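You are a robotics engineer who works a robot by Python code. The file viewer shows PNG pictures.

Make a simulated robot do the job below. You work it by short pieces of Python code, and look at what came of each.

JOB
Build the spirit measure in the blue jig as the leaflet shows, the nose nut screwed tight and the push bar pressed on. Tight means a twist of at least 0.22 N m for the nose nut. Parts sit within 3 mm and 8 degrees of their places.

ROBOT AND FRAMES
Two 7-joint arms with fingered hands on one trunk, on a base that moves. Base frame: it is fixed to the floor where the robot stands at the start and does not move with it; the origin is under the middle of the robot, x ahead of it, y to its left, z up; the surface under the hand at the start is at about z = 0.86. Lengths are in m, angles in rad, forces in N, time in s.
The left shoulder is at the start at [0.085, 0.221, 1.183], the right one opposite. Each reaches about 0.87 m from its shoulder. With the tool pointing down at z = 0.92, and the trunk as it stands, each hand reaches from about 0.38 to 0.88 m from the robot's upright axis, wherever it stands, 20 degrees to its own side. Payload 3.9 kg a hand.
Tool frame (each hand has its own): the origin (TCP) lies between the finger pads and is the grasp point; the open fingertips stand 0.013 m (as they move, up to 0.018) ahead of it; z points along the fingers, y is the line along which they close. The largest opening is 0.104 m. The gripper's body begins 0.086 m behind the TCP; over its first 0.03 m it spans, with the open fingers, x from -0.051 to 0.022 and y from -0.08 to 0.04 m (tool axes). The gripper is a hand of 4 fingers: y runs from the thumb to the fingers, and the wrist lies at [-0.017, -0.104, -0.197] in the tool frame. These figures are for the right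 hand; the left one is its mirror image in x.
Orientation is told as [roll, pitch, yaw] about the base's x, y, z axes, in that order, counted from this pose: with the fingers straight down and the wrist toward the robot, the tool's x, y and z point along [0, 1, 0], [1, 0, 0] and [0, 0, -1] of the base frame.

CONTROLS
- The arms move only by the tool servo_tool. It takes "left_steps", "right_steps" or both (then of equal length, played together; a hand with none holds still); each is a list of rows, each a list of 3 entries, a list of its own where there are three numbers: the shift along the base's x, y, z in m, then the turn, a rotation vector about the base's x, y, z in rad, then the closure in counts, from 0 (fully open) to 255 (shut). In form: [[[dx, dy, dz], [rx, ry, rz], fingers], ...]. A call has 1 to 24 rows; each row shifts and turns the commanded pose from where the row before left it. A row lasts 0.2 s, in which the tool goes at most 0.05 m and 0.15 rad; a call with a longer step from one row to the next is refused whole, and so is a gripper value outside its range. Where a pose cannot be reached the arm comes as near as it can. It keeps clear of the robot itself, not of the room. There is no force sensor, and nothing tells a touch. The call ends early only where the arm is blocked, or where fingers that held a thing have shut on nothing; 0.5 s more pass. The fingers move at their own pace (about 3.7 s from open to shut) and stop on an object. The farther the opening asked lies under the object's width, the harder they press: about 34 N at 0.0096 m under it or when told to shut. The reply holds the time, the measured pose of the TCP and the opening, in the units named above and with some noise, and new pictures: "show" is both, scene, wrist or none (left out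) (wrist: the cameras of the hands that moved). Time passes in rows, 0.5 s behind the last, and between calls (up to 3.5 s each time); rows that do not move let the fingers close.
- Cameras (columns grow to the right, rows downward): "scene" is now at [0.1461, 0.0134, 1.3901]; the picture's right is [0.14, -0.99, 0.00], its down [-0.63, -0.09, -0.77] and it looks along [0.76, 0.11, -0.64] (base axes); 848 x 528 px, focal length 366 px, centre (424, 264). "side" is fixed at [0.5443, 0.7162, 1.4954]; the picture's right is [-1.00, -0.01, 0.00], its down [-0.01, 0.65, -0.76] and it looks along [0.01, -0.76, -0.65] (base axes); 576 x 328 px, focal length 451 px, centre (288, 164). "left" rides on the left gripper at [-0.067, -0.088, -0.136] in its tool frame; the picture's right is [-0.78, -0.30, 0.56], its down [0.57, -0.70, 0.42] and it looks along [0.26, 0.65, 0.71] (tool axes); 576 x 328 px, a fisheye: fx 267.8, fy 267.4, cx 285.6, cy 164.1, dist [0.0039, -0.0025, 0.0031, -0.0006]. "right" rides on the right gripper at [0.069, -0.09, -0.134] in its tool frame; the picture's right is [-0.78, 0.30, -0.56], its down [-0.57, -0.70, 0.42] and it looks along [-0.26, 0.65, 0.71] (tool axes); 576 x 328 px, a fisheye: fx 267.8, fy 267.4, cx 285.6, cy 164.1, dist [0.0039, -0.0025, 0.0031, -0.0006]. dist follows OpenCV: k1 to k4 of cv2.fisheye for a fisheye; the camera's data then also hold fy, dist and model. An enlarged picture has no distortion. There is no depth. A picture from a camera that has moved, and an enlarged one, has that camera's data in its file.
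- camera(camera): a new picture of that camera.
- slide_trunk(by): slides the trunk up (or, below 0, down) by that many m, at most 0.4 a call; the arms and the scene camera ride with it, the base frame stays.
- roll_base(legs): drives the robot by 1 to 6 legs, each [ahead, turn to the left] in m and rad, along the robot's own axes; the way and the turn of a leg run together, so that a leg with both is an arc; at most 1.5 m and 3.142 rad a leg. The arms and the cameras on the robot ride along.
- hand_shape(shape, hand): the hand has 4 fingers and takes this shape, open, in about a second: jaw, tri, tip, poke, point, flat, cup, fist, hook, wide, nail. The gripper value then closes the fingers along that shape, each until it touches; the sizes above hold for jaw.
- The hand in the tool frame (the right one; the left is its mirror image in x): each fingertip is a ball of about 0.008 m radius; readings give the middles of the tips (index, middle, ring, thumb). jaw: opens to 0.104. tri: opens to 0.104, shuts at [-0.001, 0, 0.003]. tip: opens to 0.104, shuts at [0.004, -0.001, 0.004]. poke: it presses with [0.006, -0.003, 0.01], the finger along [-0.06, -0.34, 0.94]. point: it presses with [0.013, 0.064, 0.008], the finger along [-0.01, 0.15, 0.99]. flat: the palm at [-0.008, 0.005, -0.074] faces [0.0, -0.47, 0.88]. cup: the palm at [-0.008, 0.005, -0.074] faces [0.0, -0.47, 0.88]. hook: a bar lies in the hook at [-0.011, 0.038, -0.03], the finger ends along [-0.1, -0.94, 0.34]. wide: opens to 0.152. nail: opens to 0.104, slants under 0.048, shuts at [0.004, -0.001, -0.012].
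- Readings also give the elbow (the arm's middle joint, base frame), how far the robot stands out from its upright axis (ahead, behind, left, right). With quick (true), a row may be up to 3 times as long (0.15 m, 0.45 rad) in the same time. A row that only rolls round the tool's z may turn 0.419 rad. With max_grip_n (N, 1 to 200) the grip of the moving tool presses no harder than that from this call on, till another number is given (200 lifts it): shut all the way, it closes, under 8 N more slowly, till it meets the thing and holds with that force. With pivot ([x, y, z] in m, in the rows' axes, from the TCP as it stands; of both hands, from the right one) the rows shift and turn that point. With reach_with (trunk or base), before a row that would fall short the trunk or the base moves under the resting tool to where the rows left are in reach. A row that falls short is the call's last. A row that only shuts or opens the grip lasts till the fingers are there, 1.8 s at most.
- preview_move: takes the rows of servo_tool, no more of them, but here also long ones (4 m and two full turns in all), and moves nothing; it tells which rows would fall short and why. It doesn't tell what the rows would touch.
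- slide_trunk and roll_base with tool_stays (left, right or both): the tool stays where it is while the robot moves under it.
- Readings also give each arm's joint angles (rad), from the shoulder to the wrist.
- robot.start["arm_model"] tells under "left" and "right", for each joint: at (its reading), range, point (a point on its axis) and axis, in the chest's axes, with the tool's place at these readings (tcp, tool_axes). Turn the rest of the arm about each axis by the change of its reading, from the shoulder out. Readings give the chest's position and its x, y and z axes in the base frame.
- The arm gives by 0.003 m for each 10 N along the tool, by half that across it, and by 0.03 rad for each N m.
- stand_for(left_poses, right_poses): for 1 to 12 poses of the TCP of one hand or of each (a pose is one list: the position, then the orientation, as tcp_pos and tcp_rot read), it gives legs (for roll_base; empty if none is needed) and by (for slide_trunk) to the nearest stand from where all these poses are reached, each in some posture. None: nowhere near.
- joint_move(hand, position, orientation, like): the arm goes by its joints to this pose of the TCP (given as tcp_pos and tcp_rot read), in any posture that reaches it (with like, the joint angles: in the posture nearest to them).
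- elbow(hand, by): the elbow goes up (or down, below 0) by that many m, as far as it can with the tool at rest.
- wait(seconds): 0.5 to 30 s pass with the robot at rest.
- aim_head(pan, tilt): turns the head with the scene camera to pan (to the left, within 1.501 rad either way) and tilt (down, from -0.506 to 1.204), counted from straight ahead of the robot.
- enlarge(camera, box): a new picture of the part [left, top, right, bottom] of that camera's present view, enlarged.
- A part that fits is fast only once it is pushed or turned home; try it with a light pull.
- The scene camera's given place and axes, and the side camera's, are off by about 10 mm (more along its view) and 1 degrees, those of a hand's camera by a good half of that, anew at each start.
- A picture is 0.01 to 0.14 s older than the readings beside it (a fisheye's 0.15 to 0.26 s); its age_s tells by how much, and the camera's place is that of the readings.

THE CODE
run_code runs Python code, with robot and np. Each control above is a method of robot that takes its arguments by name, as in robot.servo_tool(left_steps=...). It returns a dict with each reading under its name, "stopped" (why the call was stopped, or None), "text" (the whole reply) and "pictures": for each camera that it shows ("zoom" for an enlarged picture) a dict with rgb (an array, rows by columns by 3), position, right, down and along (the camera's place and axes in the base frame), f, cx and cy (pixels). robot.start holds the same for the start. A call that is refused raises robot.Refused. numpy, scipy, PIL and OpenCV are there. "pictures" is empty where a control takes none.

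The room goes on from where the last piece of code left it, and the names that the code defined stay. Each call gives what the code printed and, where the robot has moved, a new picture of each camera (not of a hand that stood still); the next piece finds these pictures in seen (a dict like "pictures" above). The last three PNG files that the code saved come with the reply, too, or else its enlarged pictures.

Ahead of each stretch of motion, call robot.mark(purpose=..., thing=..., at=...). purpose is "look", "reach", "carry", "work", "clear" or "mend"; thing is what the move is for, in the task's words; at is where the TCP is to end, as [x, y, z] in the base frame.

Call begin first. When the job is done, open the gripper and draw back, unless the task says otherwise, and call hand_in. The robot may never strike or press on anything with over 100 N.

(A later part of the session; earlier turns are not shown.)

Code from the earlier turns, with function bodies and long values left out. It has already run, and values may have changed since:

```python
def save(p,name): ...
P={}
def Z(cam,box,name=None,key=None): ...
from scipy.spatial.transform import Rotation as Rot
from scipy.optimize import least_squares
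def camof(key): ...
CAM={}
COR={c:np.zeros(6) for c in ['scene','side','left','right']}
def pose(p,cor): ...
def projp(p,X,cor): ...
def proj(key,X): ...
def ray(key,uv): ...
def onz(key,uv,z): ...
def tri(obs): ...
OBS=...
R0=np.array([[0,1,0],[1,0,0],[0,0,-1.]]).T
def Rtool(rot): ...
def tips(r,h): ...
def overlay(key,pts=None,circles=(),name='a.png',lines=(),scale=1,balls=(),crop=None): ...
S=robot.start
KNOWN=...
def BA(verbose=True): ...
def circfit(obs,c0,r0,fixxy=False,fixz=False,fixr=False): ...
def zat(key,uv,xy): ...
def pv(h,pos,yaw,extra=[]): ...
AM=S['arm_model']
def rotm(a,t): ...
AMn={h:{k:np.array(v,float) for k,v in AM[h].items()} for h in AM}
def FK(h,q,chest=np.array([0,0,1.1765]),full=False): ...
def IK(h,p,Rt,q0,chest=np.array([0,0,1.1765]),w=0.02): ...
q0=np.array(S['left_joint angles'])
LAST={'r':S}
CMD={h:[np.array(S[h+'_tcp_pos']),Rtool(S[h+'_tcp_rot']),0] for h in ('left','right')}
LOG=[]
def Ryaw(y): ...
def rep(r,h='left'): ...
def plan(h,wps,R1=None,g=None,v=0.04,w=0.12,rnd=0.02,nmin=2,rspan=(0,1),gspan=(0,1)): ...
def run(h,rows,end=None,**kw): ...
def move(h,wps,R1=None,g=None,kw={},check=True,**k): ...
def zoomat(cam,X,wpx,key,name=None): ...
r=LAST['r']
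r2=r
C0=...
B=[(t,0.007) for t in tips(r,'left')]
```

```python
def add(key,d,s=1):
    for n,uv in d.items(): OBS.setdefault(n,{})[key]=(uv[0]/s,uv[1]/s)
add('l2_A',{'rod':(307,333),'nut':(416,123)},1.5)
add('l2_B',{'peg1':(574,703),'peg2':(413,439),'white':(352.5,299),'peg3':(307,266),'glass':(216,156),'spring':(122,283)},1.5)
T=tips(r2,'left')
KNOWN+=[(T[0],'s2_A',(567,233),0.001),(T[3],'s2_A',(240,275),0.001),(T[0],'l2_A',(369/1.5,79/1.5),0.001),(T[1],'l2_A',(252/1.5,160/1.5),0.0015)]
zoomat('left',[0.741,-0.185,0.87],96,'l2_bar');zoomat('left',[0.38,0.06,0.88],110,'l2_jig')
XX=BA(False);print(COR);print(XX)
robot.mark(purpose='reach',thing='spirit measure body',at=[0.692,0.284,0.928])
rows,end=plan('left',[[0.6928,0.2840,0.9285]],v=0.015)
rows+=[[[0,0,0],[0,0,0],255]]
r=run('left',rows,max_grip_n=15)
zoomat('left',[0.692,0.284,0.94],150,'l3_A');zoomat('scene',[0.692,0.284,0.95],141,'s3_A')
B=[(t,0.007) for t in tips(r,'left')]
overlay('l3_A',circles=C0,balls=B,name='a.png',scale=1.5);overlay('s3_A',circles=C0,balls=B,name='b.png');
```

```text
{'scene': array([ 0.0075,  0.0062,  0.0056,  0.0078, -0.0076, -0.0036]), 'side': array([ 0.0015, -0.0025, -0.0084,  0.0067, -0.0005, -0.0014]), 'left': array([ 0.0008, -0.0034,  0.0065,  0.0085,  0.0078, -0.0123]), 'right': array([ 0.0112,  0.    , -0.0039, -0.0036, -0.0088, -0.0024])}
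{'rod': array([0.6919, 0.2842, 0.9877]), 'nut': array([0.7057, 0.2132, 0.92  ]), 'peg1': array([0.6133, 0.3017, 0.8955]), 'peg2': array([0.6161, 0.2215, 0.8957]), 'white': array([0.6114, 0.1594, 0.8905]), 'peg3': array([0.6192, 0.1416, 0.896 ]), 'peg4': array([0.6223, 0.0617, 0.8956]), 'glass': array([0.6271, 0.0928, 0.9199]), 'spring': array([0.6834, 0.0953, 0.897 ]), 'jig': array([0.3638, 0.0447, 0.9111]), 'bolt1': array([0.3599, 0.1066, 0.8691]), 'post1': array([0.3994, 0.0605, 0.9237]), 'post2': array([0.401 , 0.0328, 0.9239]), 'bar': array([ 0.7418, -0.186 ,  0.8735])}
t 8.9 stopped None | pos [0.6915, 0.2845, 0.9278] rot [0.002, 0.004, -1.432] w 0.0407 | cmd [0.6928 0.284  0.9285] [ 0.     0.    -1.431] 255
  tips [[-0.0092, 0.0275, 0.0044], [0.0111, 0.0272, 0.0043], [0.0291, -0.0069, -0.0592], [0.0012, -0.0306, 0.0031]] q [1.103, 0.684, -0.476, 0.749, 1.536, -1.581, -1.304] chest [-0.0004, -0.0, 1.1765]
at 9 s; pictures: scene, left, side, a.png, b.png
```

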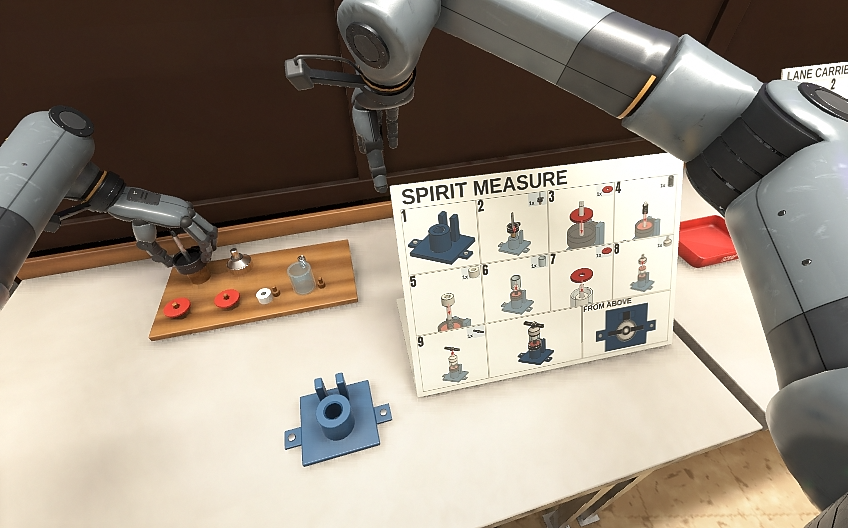

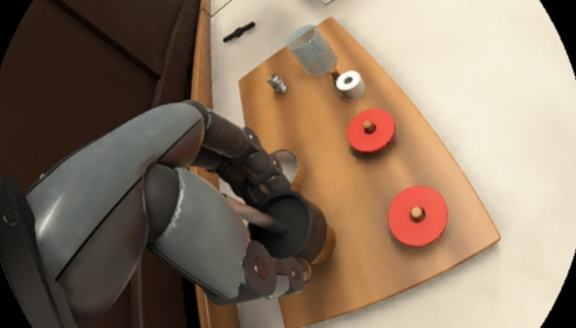

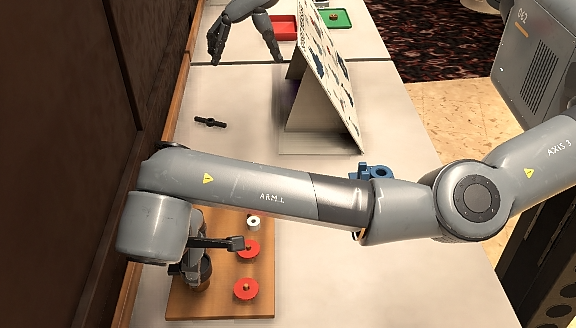

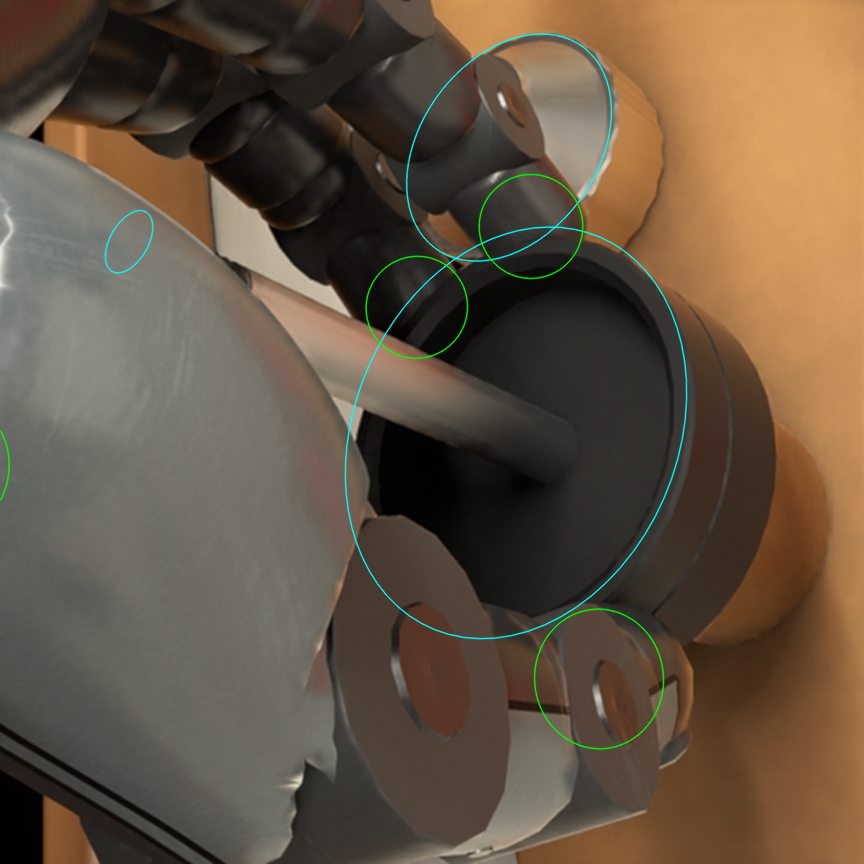

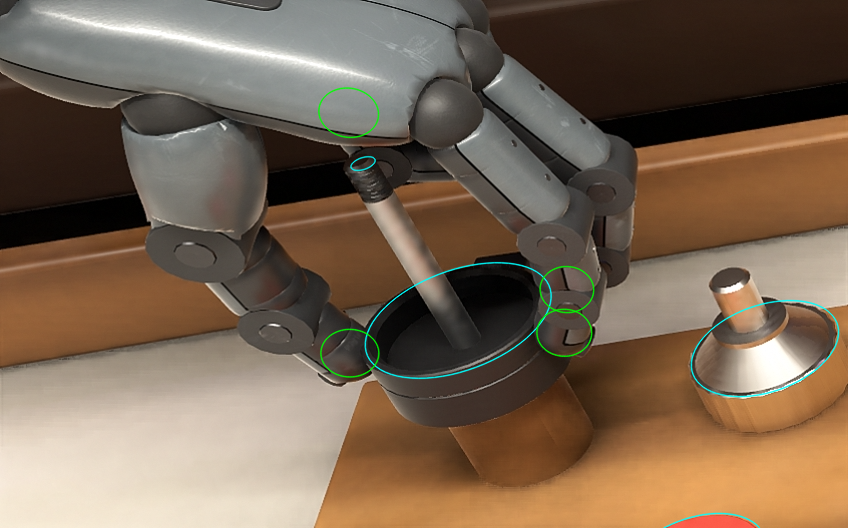

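```python
robot.mark(purpose='carry',thing='spirit measure body',at=[0.364,0.045,0.977])
c0=LAST['r']['chest position'][2]
r=robot.slide_trunk(by=0.12)
dz=r['chest position'][2]-c0
for h in CMD: CMD[h][0]=CMD[h][0]+[0,0,dz]
rep(r)
r=move('left',[[0.3635,0.0440,1.03],[0.3635,0.0440,0.977]],Ryaw(-81.3),rnd=0.03)
zoomat('left',[0.364,0.044,0.94],170,'l4_A');zoomat('scene',[0.364,0.044,0.96],141,'s4_A');zoomat('side',[0.364,0.044,0.96],130,'d4_A')
def tcp(h='left',r=None):
    r=r or LAST['r'];return np.array(r[h+'_tcp_pos']),Rtool(r[h+'_tcp_rot'])
def intool(v,h='left'):
    p,Rr=tcp(h);return p+Rr@np.array(v)
CJ=[(XX['jig'],.0218),(XX['jig'],.0125),(intool([.001,-.0005,-.001]),.025),(intool([.001,-.0005,-.06]),.003),(intool([.001,-.0005,.049]),.01)]
overlay('l4_A',circles=CJ,name='a.png',scale=1.5);overlay('s4_A',circles=CJ,name='b.png');overlay('d4_A',circles=CJ,name='c.png',scale=1.5);
```

```text
t 10.9 stopped None | pos [0.6917, 0.2848, 1.0468] rot [0.0, 0.004, -1.432] w 0.0408 | cmd [0.6928 0.284  1.0483] [ 0.     0.    -1.431] 255
  tips [[-0.0092, 0.0275, 0.0044], [0.0111, 0.0272, 0.0043], [0.0299, -0.0054, -0.0644], [-0.0002, -0.0308, 0.0021]] q [1.11, 0.695, -0.513, 0.747, 1.569, -1.569, -1.304] chest [0.0017, 0.0009, 1.2963]
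t 14.2 stopped None | pos [0.3621, 0.0438, 0.9758] rot [0.002, -0.004, -1.421] w 0.0408 | cmd [0.3635 0.044  0.977 ] [ 0.     0.    -1.419] 255
  tips [[-0.0092, 0.0275, 0.0044], [0.0111, 0.0272, 0.0043], [0.0299, -0.0054, -0.0644], [-0.0002, -0.0308, 0.0021]] q [0.257, 0.894, -0.731, 2.447, 1.004, -1.192, -0.243] chest [-0.0005, -0.0005, 1.2968]
at 14 s; pictures: scene, right, left, side, a.png, b.png, c.png
```

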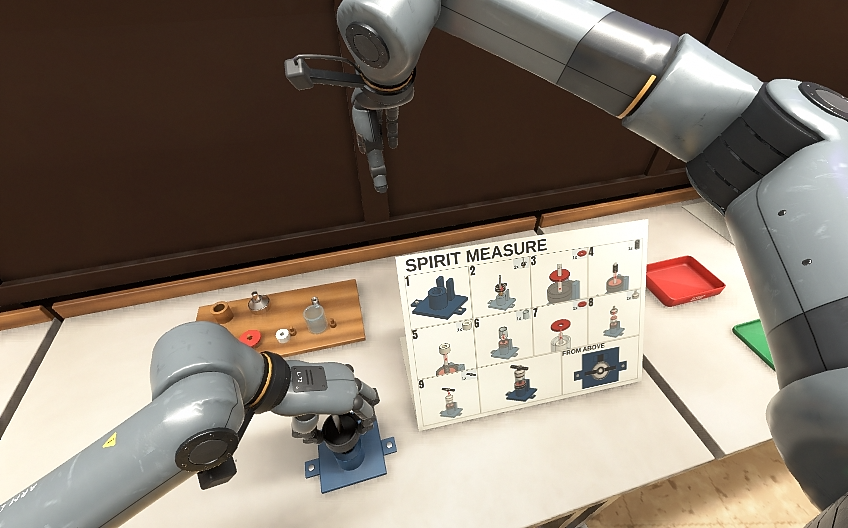

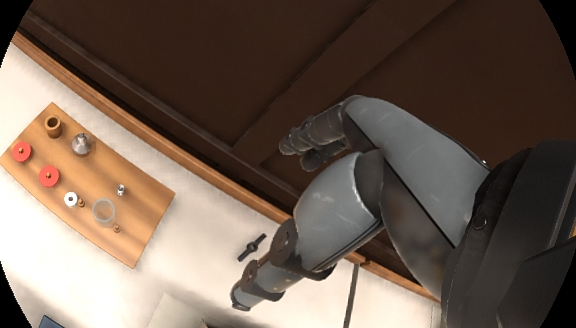

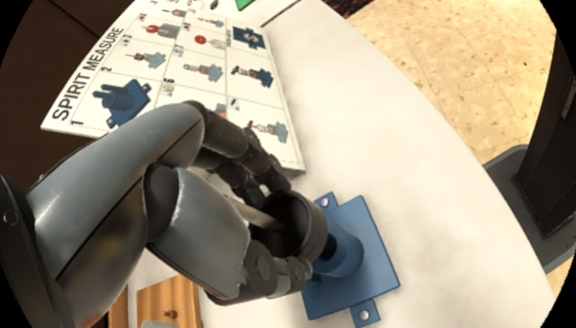

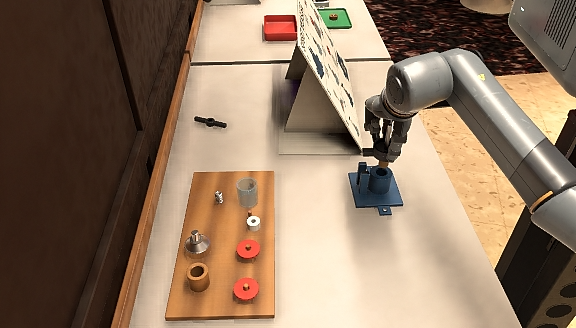

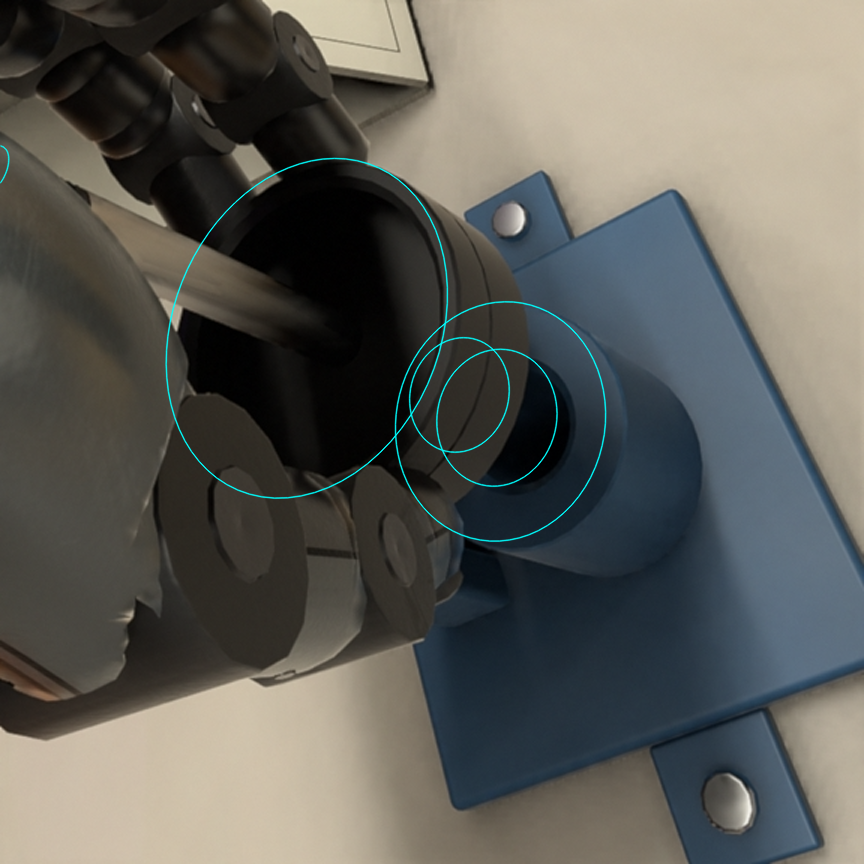

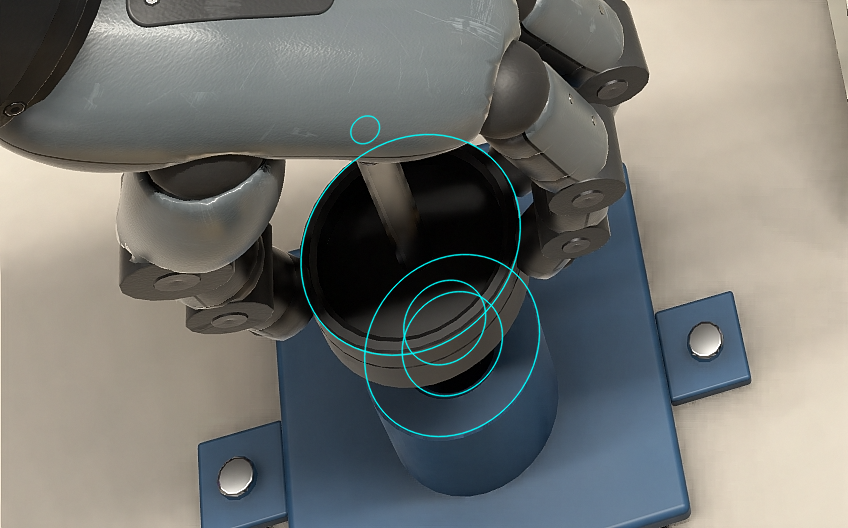

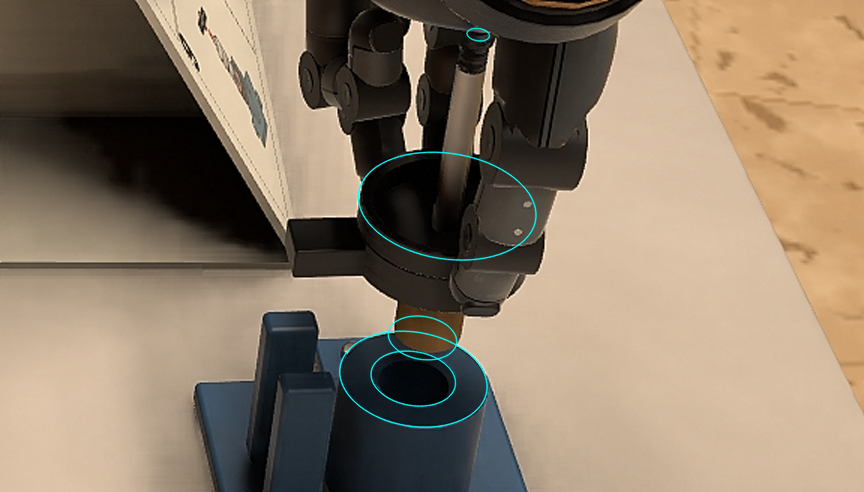

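```python
SH={}
def shot(key):
    c=camof(key)
    if c=='side': return None
    a=key.split('_')[0]
    if a.isdigit(): a={'scene':'s','left':'l','right':'r'}[c]+a
    return a
def corof(key): return COR[camof(key)]+SH.get(shot(key),0)
def proj(key,X): return projp(P[key],np.array(X,float),corof(key))
def ray(key,uv):
    p=P[key];t,R=pose(p,corof(key))
    if p.get('model')=='fisheye':
        x=(uv[0]-p['cx'])/p['f'];y=(uv[1]-p['cy'])/p['fy'];td=np.hypot(x,y);th=td;k=p['dist']
        for i in range(10): th=td/(1+k[0]*th**2+k[1]*th**4+k[2]*th**6+k[3]*th**8)
        d=np.array([np.sin(th)*x/td,np.sin(th)*y/td,np.cos(th)])
    else: d=np.array([(uv[0]-p['cx'])/p['f'],(uv[1]-p['cy'])/p['f'],1.])
    d=R@d;return t,d/np.linalg.norm(d)
def BA(verbose=True):
    names=[n for n in OBS if len(OBS[n])>1];cams=list(COR)
    shots=sorted(({shot(k) for n in names for k in OBS[n]}|{shot(k[1]) for k in KNOWN})-{None})
    ns=len(shots);o0=24+6*ns
    x0=np.concatenate([COR[c] for c in cams]+[SH.get(s,np.zeros(6)) for s in shots]+[tri(OBS[n]) for n in names])
    sig={'scene':[.007,.007,.012,.012,.012,.012],'side':[.007,.007,.012,.012,.012,.012],'left':[.004,.004,.006,.007,.007,.007],'right':[.004,.004,.006,.007,.007,.007]}
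    def res(x):
        C={c:x[6*i:6*i+6] for i,c in enumerate(cams)};r=[C[c]/sig[c] for c in cams]
        Sx={s:x[24+6*i:30+6*i] for i,s in enumerate(shots)};Sx[None]=np.zeros(6)
        r+=[Sx[s]/np.array([.0007]*3+[.001 if s[0]=='s' else .003]*3) for s in shots]
        for j,n in enumerate(names):
            X=x[o0+3*j:o0+3+3*j]
            for k,uv in OBS[n].items():
                p=P[k];dep=np.linalg.norm(X-p['position']) if p.get('model') else (X-p['position'])@p['along']
                r.append((projp(p,X,C[camof(k)]+Sx[shot(k)])-uv)*dep/p['f']/(0.0003 if camof(k) in('scene','side') else 0.0005))
        for X,k,uv,s in KNOWN:
            p=P[k];dep=np.linalg.norm(X-p['position']) if p.get('model') else (X-p['position'])@p['along']
            r.append((projp(p,X,C[camof(k)]+(Sx[shot(k)] if camof(k)=='scene' else 0))-uv)*dep/p['f']/s)
        return np.concatenate(r)
    o=least_squares(res,x0,x_scale=0.01,loss='soft_l1',f_scale=2)
    for i,c in enumerate(cams): COR[c]=o.x[6*i:6*i+6];print(c,COR[c])
    for i,s in enumerate(shots): SH[s]=o.x[24+6*i:30+6*i];print(s,SH[s])
    XX={n:o.x[o0+3*j:o0+3+3*j] for j,n in enumerate(names)}
    for j,n in enumerate(names): print(n,XX[n],{k:np.round(proj(k,XX[n])-uv,1).tolist() for k,uv in OBS[n].items()} if verbose else '')
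    if verbose:
        for X,k,uv,s in KNOWN: print(k,np.round(proj(k,X)-uv,1))
    return XX
add('l4_A',{'bolt1':(729,802),'bolt2':(509,219)},1.5)
add('s4_A',{'bolt1':(235.5,475),'bolt2':(705.5,339)})
add('s1_jig',{'bolt2':(696,263.5)});add('s0_jig',{'bolt2':(646,331)})
XX=BA(False)
Z('scene',[215,265,356,353],'a.png','s4_B')
zoomat('side',[0.37,0.044,0.95],96,'d4_B')
CJ[:2]=[(XX['jig'],.0218),(XX['jig'],.0125)]
overlay('l4_A',circles=CJ,name='b.png',scale=1.5);overlay('d4_B',name='c.png',scale=2);
```

```text
scene [ 0.0058  0.0072  0.0042  0.0085 -0.0046 -0.0005]
side [ 0.0005 -0.003  -0.0096  0.0056  0.0012  0.0023]
left [ 0.001  -0.0024  0.0066  0.0126  0.0064 -0.0073]
right [ 0.0115 -0.0005 -0.0039 -0.0061 -0.0083 -0.0006]
l0 [-0.0002  0.0001 -0.0002  0.0001  0.0011 -0.0022]
l2 [ 0.      0.0001  0.     -0.0001 -0.0006 -0.0006]
l4 [-0.0006 -0.      0.0002  0.0008 -0.0025  0.0017]
r0 [ 0.0002 -0.     -0.0001 -0.001  -0.0013 -0.0001]
s0 [-0.0003 -0.0001  0.0003  0.0002 -0.      0.0004]
s1 [ 0.0002  0.0002 -0.0004 -0.0002 -0.0002 -0.0001]
s2 [-0.      0.0002  0.     -0.0002  0.     -0.0002]
s4 [ 0.0002 -0.0002  0.0001  0.0003  0.0002 -0.0001]
rod [0.6925 0.2842 0.9877] 
nut [0.7061 0.2131 0.9199] 
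peg1 [0.6139 0.3021 0.8954] 
peg2 [0.6165 0.2219 0.8955] 
white [0.6115 0.1597 0.8902] 
peg3 [0.6193 0.1417 0.8958] 
peg4 [0.6221 0.0618 0.8953] 
glass [0.6269 0.0929 0.9196] 
spring [0.6833 0.0951 0.8968] 
jig [0.3632 0.0458 0.9105] 
bolt1 [0.3595 0.1079 0.8684] 
post1 [0.3988 0.0615 0.9231] 
post2 [0.4003 0.0338 0.9233] 
bar [ 0.7409 -0.1869  0.8728] 
bolt2 [ 0.3668 -0.0167  0.8679]
at 14 s; pictures: a.png, b.png, c.png
```

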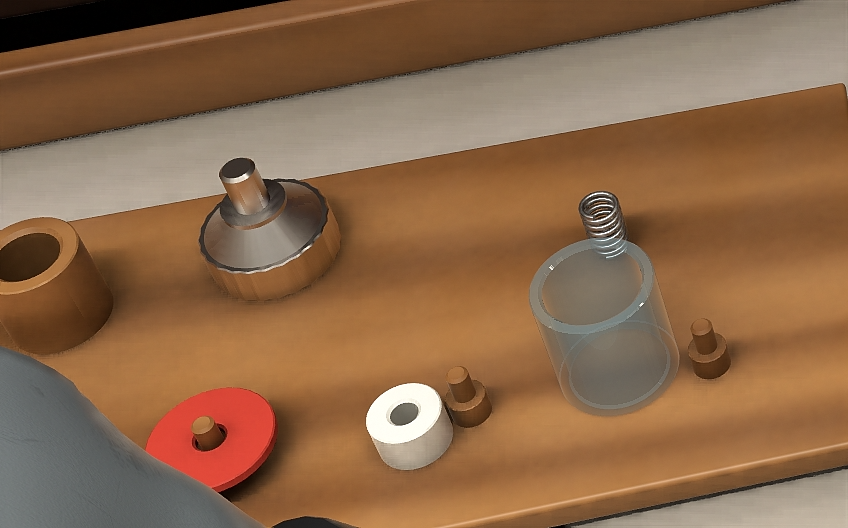

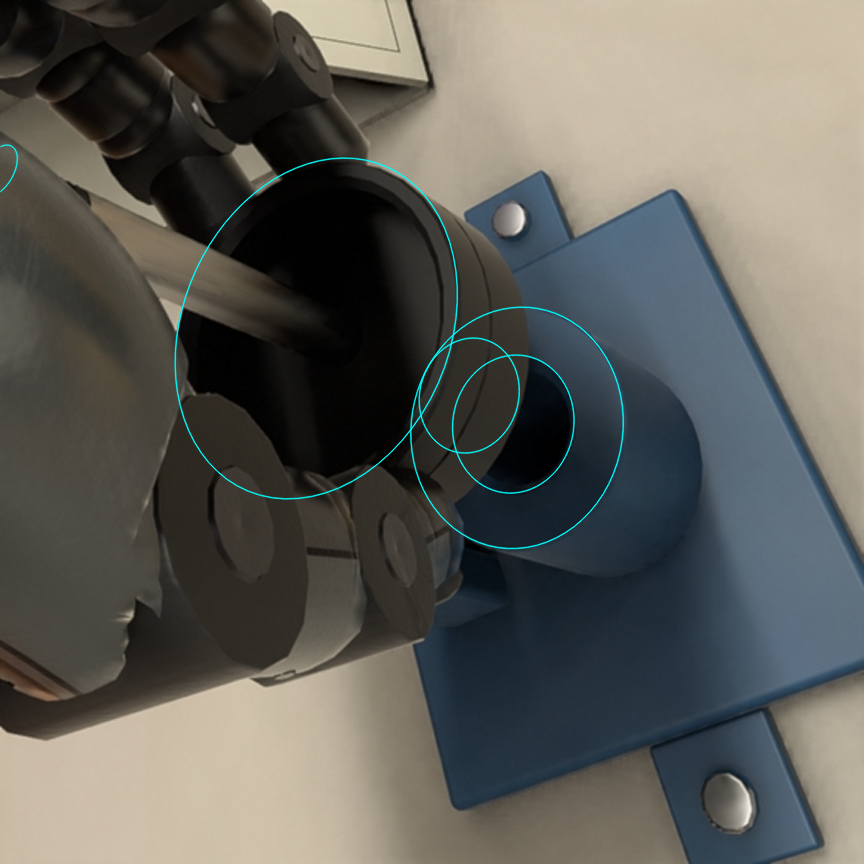

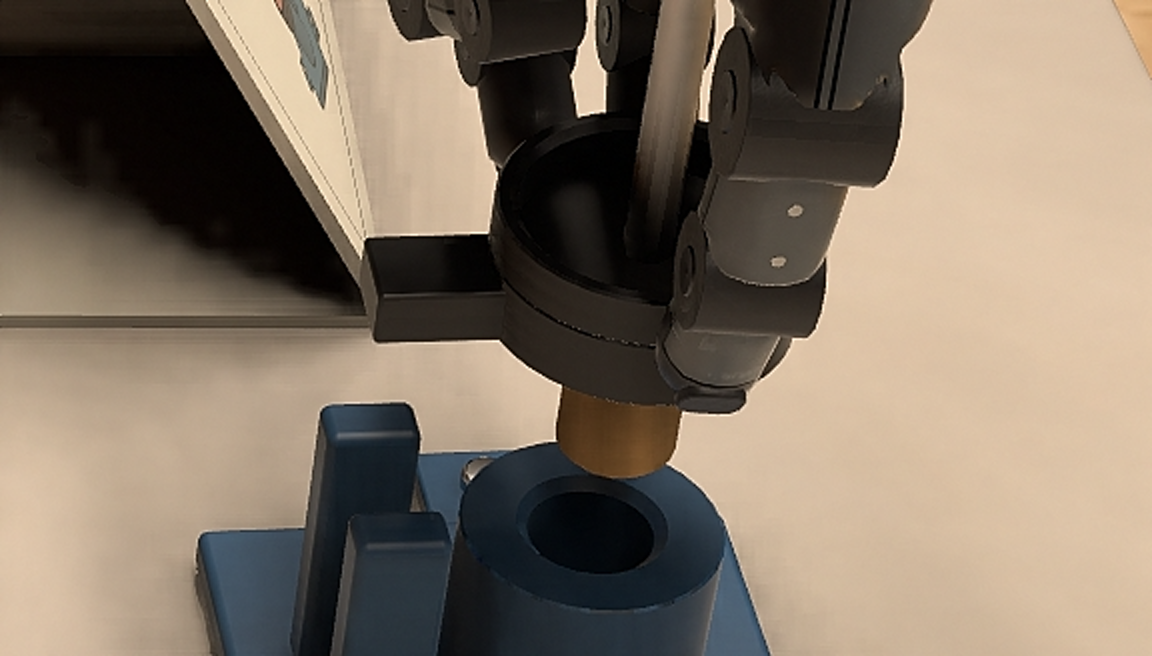

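```python
def sc(l,s): return [(u/s,v/s) for u,v in l]
c=circfit({'s4_A':[(301,262),(392,350),(520,228),(340,178)],'d4_B':sc([(496,195),(610,113),(620,298),(540,262)],2),'l4_A':sc([(450,290),(400,176),(430,385)],1.5)},[.363,.044,.977],.0247)
print('rim',c,tcp()[0])
for z in (0.927,0.930,0.933): print('cork',circfit({'d4_B':sc([(615,478),(558,440),(675,447),(580,469),(655,470)],2)},[.363,.044,z],.0095,fixz=True))
print('rod top',onz('d4_A',(477/1.5,37/1.5),c[2]+0.059))
zt=c[2]-0.0113
T=[onz('d4_B',uv,zt) for uv in sc([(367,238),(381,294),(502,291),(488,234)],2)];print(T)
m=(T[0]+T[1])/2-c[:3];print('tab yaw',np.degrees(np.arctan2(m[1],m[0])),[np.degrees(np.arctan2(*(a-b)[1::-1])) for a,b in ((T[0],T[3]),(T[1],T[2]))])
def plane(key,a,b):
    t,d1=ray(key,a);_,d2=ray(key,b);n=np.cross(d1,d2);n/=np.linalg.norm(n);return n,n@t
def axisfit(pl,zs):
    out=[]
    for z in zs:
        A=np.array([n[:2] for n,d in pl]);b=np.array([d-n[2]*z for n,d in pl]);out.append(np.r_[np.linalg.lstsq(A,b,rcond=None)[0],z])
    return np.array(out)
pl=[plane('d4_B',(686/2,0),(651/2,230/2)),plane('s4_A',(378,164),(404,250)),plane('l4_A',(130/1.5,236/1.5),(320/1.5,327/1.5))]
print(axisfit(pl,[0.93,0.977,1.03]),axisfit(pl[:2],[0.93,0.977,1.03]))
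```

```text
rim [0.3628 0.0449 0.9773 0.0244] [0.3621 0.0438 0.9758]
cork [0.361  0.0438 0.927  0.0096]
cork [0.3619 0.0473 0.93   0.0095]
cork [0.3629 0.0508 0.933  0.0095]
rod top [0.3629 0.0483 1.0363]
[array([0.4055, 0.0394, 0.966 ]), array([0.405 , 0.0538, 0.966 ]), array([0.3856, 0.0529, 0.966 ]), array([0.3859, 0.0383, 0.966 ])]
tab yaw 2.2930932841301517 [np.float64(3.3506537433902666), np.float64(2.5698364035443038)]
[[0.3608 0.048  0.93  ]
 [0.3617 0.0467 0.977 ]
 [0.3627 0.0451 1.03  ]] [[0.3616 0.0489 0.93  ]
 [0.3621 0.0471 0.977 ]
 [0.3627 0.0451 1.03  ]]
at 14 s; pictures: none, as the robot has not moved
```

```python
def rv(v): return Rot.from_rotvec(v).as_matrix()
robot.mark(purpose='carry',thing='spirit measure body',at=[0.363,0.045,0.929])
p=CMD['left'][0]
r=move('left',[p+[0.001,0.0005,-0.012],p+[0.001,0.0005,-0.031]],rv([0,-0.01,0.012])@CMD['left'][1],v=0.008,rnd=0.004,rspan=(0,0.4))
zoomat('side',[0.37,0.044,0.93],96,'d5_B');overlay('d5_B',name='a.png',scale=2);
zoomat('scene',[0.364,0.044,0.94],141,'s5_A');overlay('s5_A',circles=[([.3632,.0458,.9463],.0247)],name='b.png');
```

```text
t 15.5 stopped None | pos [0.3636, 0.0445, 0.9435] rot [0.006, -0.007, -1.412] w 0.0408 | cmd [0.3645 0.0445 0.946 ] [ 0.01  -0.002 -1.407] 255
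  tips [[-0.0092, 0.0275, 0.0044], [0.0111, 0.0272, 0.0043], [0.0299, -0.0054, -0.0644], [-0.0002, -0.0308, 0.0021]] q [0.215, 0.885, -0.778, 2.396, 0.937, -1.129, -0.283] chest [-0.0003, -0.0005, 1.2968]
at 16 s; pictures: scene, left, side, a.png, b.png
```

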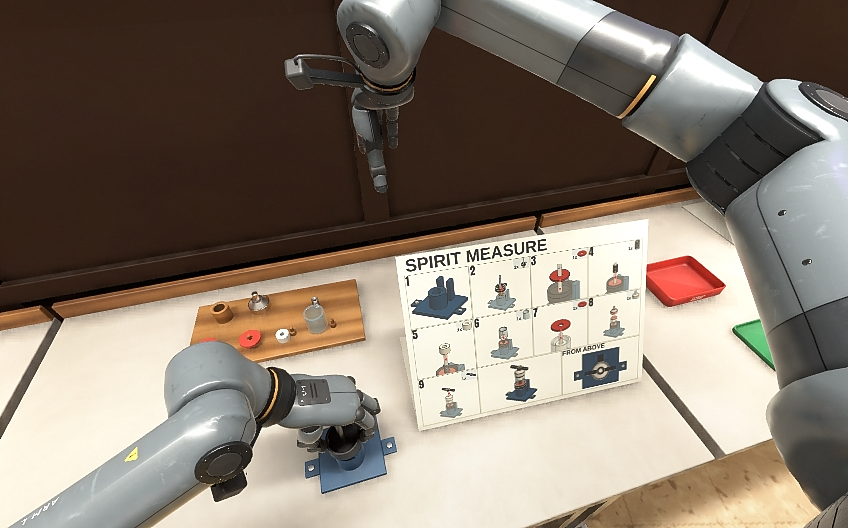

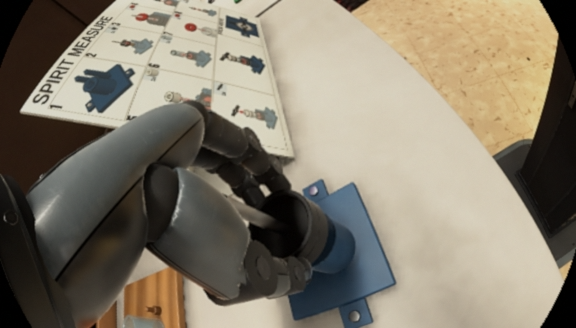

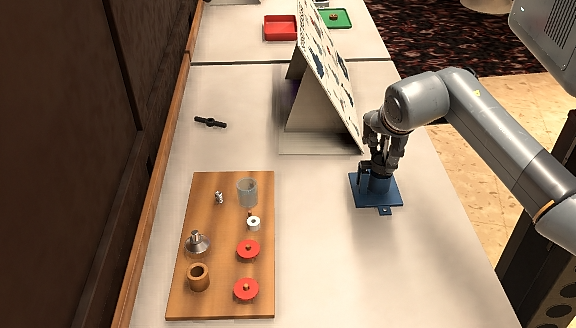

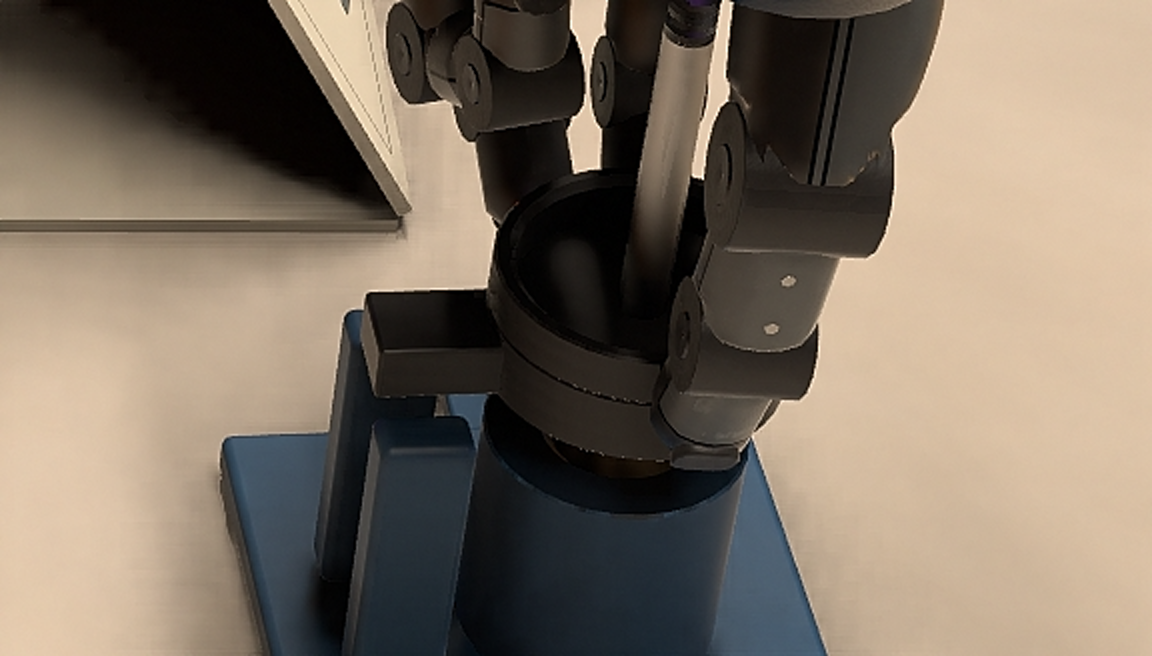

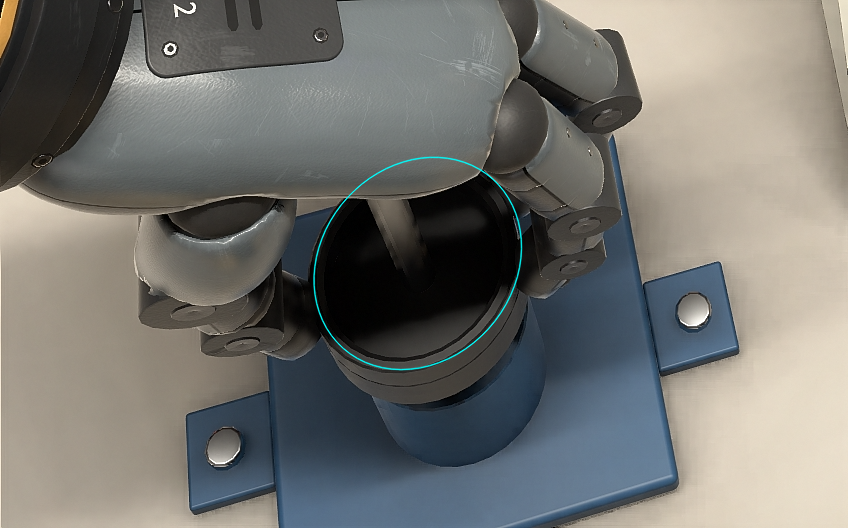

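```python
a=onz('d5_B',(375/2,396/2),0.9253);b=onz('d5_B',(380/2,352/2),0.934);c=onz('d5_B',(366/2,293/2),0.934)
print(a,b,c,onz('d5_B',(378/2,420/2),0.9232),onz('d4_B',(335/2,437/2),0.9232))
if 0.052<a[1]<0.0572:
    p=CMD['left'][0]
    r=move('left',[p+[-0.0003,-0.0003,-0.0158]],v=0.005)
    zoomat('side',[0.37,0.044,0.93],96,'d6_B');overlay('d6_B',circles=[([.3632,.0458,.9305],.0247)],name='a.png',scale=2);
```

```text
[0.4057 0.0549 0.9253] [0.4057 0.054  0.934 ] [0.4062 0.039  0.934 ] [0.4054 0.0585 0.9232] [0.4062 0.0387 0.9232]
t 16.7 stopped None | pos [0.3643, 0.0446, 0.9303] rot [0.008, -0.007, -1.412] w 0.0407 | cmd [0.3642 0.0442 0.9302] [ 0.01  -0.002 -1.407] 255
  tips [[-0.0092, 0.0275, 0.0044], [0.0111, 0.0272, 0.0043], [0.0299, -0.0054, -0.0644], [-0.0002, -0.0308, 0.0021]] q [0.206, 0.873, -0.805, 2.363, 0.913, -1.101, -0.302] chest [-0.0004, -0.0005, 1.2968]
at 17 s; pictures: scene, left, side, a.png
```

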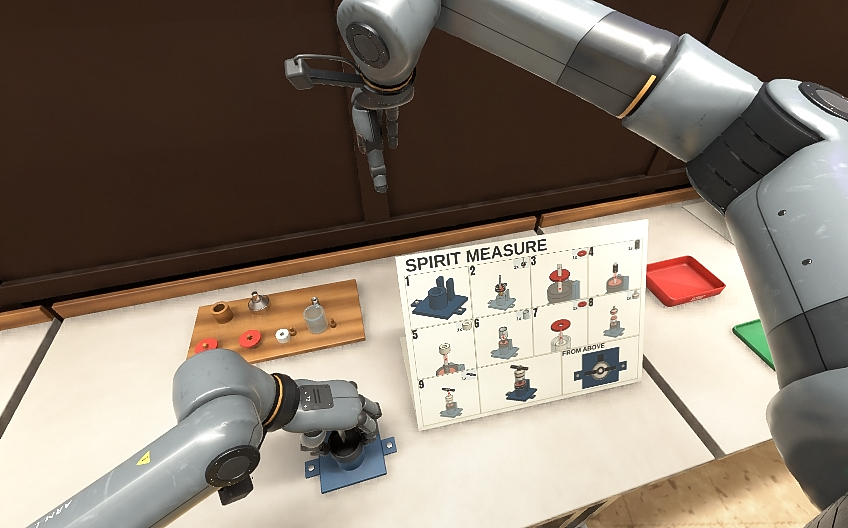

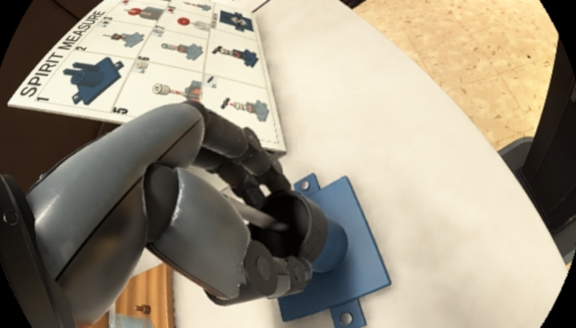

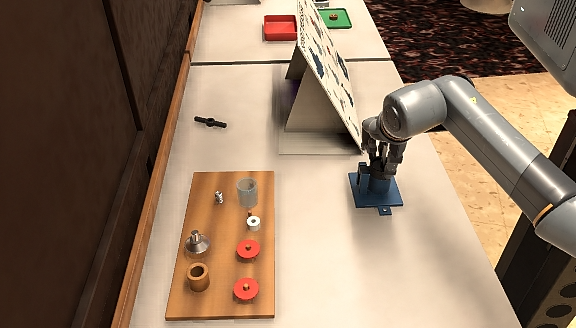

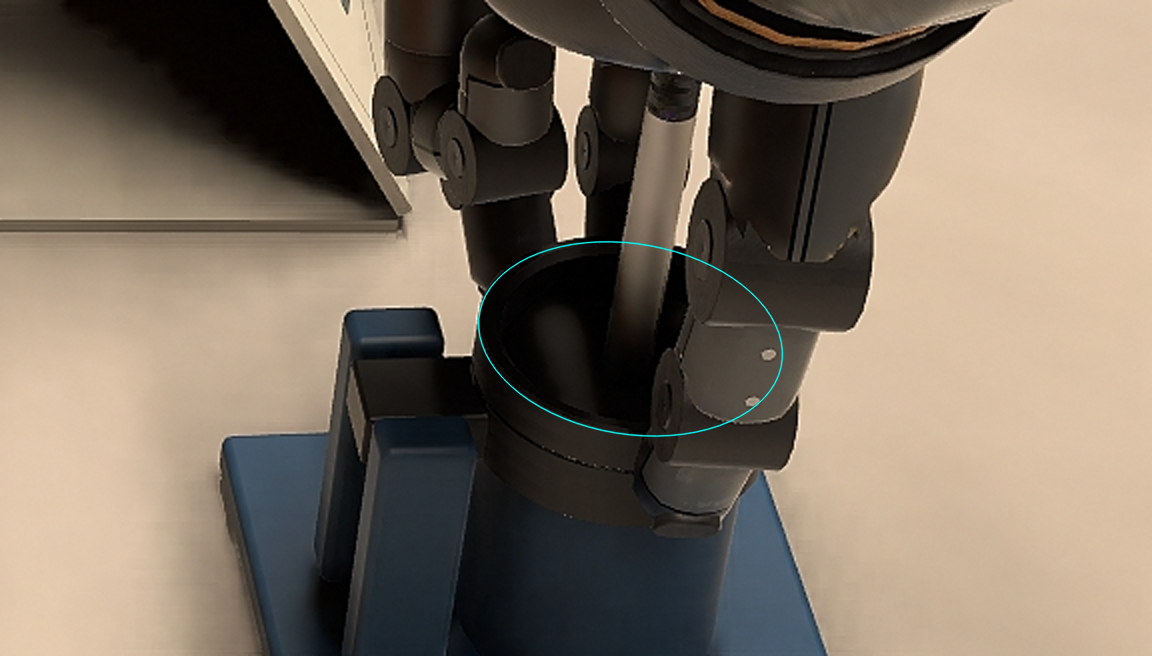

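```python
Z3=[0,0,0]
r=run('left',[[[0,0,-0.0012],Z3,255]])
robot.mark(purpose='clear',thing='spirit measure body',at=[0.364,0.044,0.929])
r=run('left',[[Z3,Z3,100]])
robot.mark(purpose='reach',thing='first red seal',at=[0.6165,0.222,0.915])
p=CMD['left'][0]
r=move('left',[[p[0],p[1],1.01],[0.6165,0.2219,0.97],[0.6165,0.2219,0.915]],Ryaw(-82),124,rnd=0.04,gspan=(0.4,0.8))
def shots(n,X,wl=130,ws=141,wd=96,circles=(),balls=True,h='left',lines=()):
    zoomat(h,X,wl,f'{h[0]}{n}_A');zoomat('scene',X,ws,f's{n}_A');zoomat('side',X,wd,f'd{n}_A')
    B=[(t,0.007) for t in tips(LAST['r'],h)[[0,1,3]]] if balls else []
    RD[n]=LAST['r']
    overlay(f'{h[0]}{n}_A',circles=circles,balls=B,name='a.png',scale=1.5,lines=lines);overlay(f's{n}_A',circles=circles,balls=B,name='b.png',lines=lines);overlay(f'd{n}_A',circles=circles,balls=B,name='c.png',scale=1.5,lines=lines)
RD={}
shots(7,[0.6165,0.2219,0.895],circles=[([.6165,.2219,.8876],.0202)])
zoomat('scene',[0.364,0.044,0.95],141,'s7_J');zoomat('side',[0.364,0.044,0.95],96,'d7_J');
```

```text
t 17.2 stopped None | pos [0.3626, 0.0433, 0.9295] rot [0.009, -0.006, -1.412] w 0.0404 | cmd [0.3642 0.0442 0.929 ] [ 0.01  -0.002 -1.407] 255
  tips [[-0.0092, 0.0275, 0.0044], [0.0111, 0.0272, 0.0043], [0.0299, -0.0054, -0.0644], [-0.0002, -0.0308, 0.0021]] q [0.202, 0.874, -0.805, 2.365, 0.909, -1.098, -0.304] chest [-0.0004, -0.0005, 1.2969]
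t 18.7 stopped None | pos [0.3625, 0.0435, 0.929] rot [0.008, -0.004, -1.412] w 0.0635 | cmd [0.3642 0.0442 0.929 ] [ 0.01  -0.002 -1.407] 100
  tips [[-0.01, 0.039, 0.0041], [0.0117, 0.0399, 0.004], [0.0294, -0.0068, -0.0537], [0.0004, -0.0402, 0.0027]] q [0.201, 0.874, -0.806, 2.363, 0.911, -1.098, -0.304] chest [-0.0004, -0.0005, 1.2968]
t 21.9 stopped None | pos [0.6157, 0.2218, 0.9138] rot [0.0, 0.002, -1.428] w 0.0531 | cmd [0.6165 0.2219 0.915 ] [ 0.     0.    -1.431] 124
  tips [[-0.01, 0.034, 0.0034], [0.0108, 0.0337, 0.0043], [0.0294, -0.0068, -0.0537], [0.0, -0.0351, 0.0032]] q [0.681, 0.744, -0.567, 1.288, 1.529, -1.293, -1.119] chest [-0.0002, -0.0005, 1.2968]
at 22 s; pictures: scene, left, side, a.png, b.png, c.png
```

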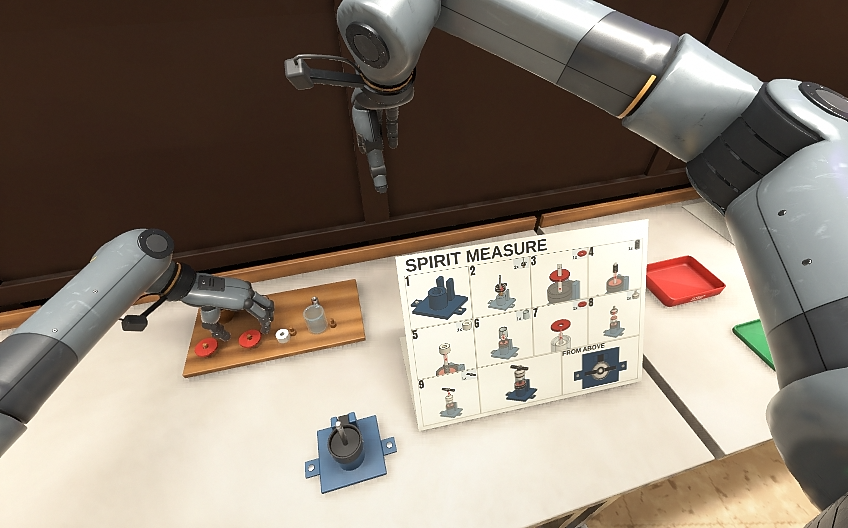

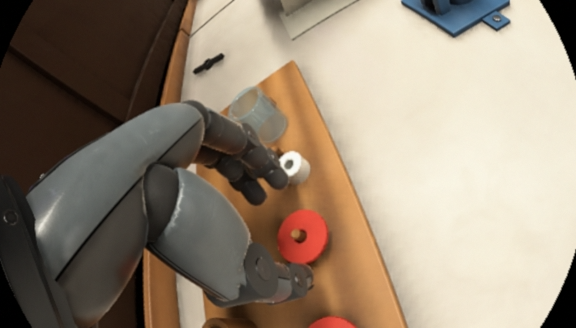

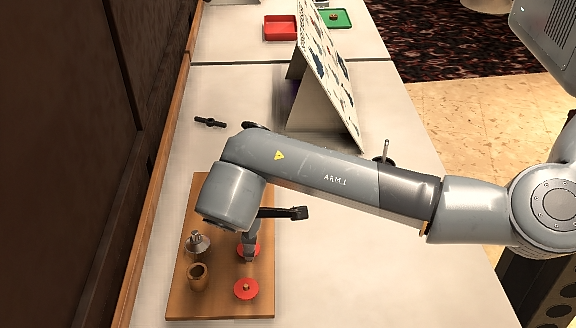

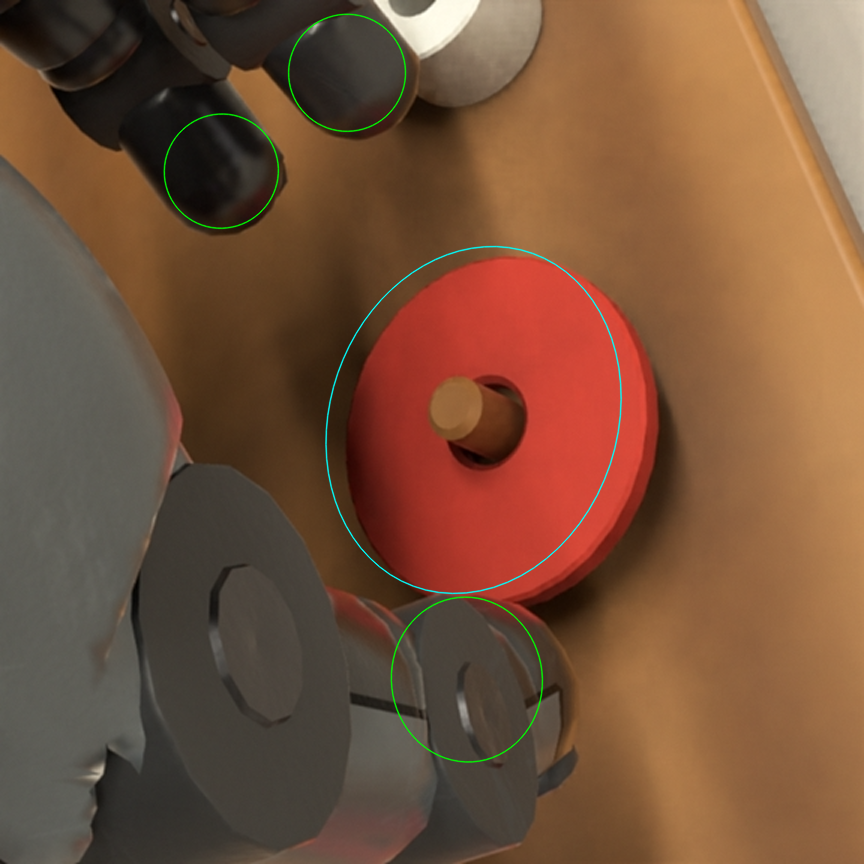

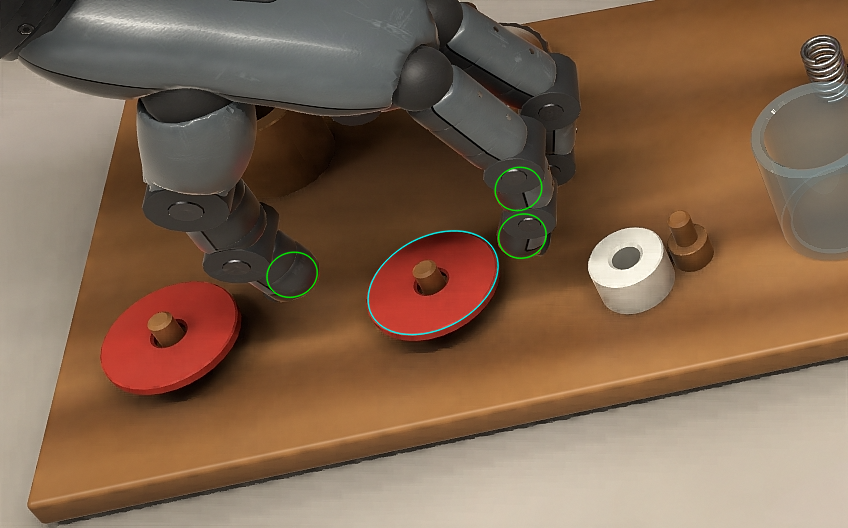

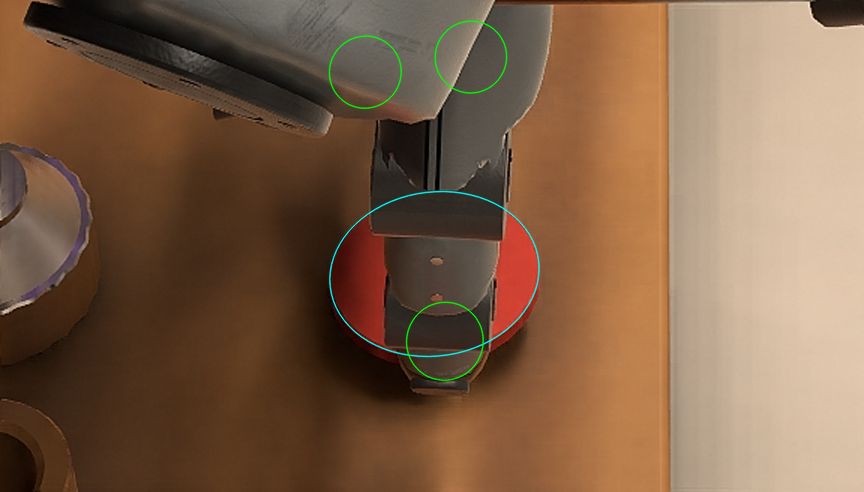

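```python
zoomat('left',[0.6165,0.2219,0.895],130,'l7_B')
r=robot.camera(camera='left');print(r['text'][:300])
for k in ('l7_A','l7_B'): print({a:b for a,b in P[k].items() if a!='rgb'})
overlay('l7_B',circles=[([.6165,.2219,.8876],.0202)],name='a.png',scale=1.5)
CB=[([.3632,.0458,.9305],.0247),([.3632,.0458,.9895],.003)]
overlay('s7_J',circles=CB,name='b.png');overlay('d7_J',circles=CB,name='c.png',scale=2);
```

```text
taken
{'position': array([0.535 , 0.301 , 1.0515]), 'right': array([-0.8098,  0.1825, -0.5576]), 'down': array([ 0.466 ,  0.7775, -0.4223]), 'along': array([ 0.3565, -0.6018, -0.7147]), 'f': 1056.3, 'cx': 263.1, 'cy': -11.4, 'age_s': 0.206}
{'position': array([0.535 , 0.301 , 1.0515]), 'right': array([-0.8098,  0.1825, -0.5576]), 'down': array([ 0.466 ,  0.7775, -0.4223]), 'along': array([ 0.3565, -0.6018, -0.7147]), 'f': 1056.3, 'cx': 263.1, 'cy': -11.4, 'age_s': 0.206}
at 22 s; pictures: a.png, b.png, c.png
```

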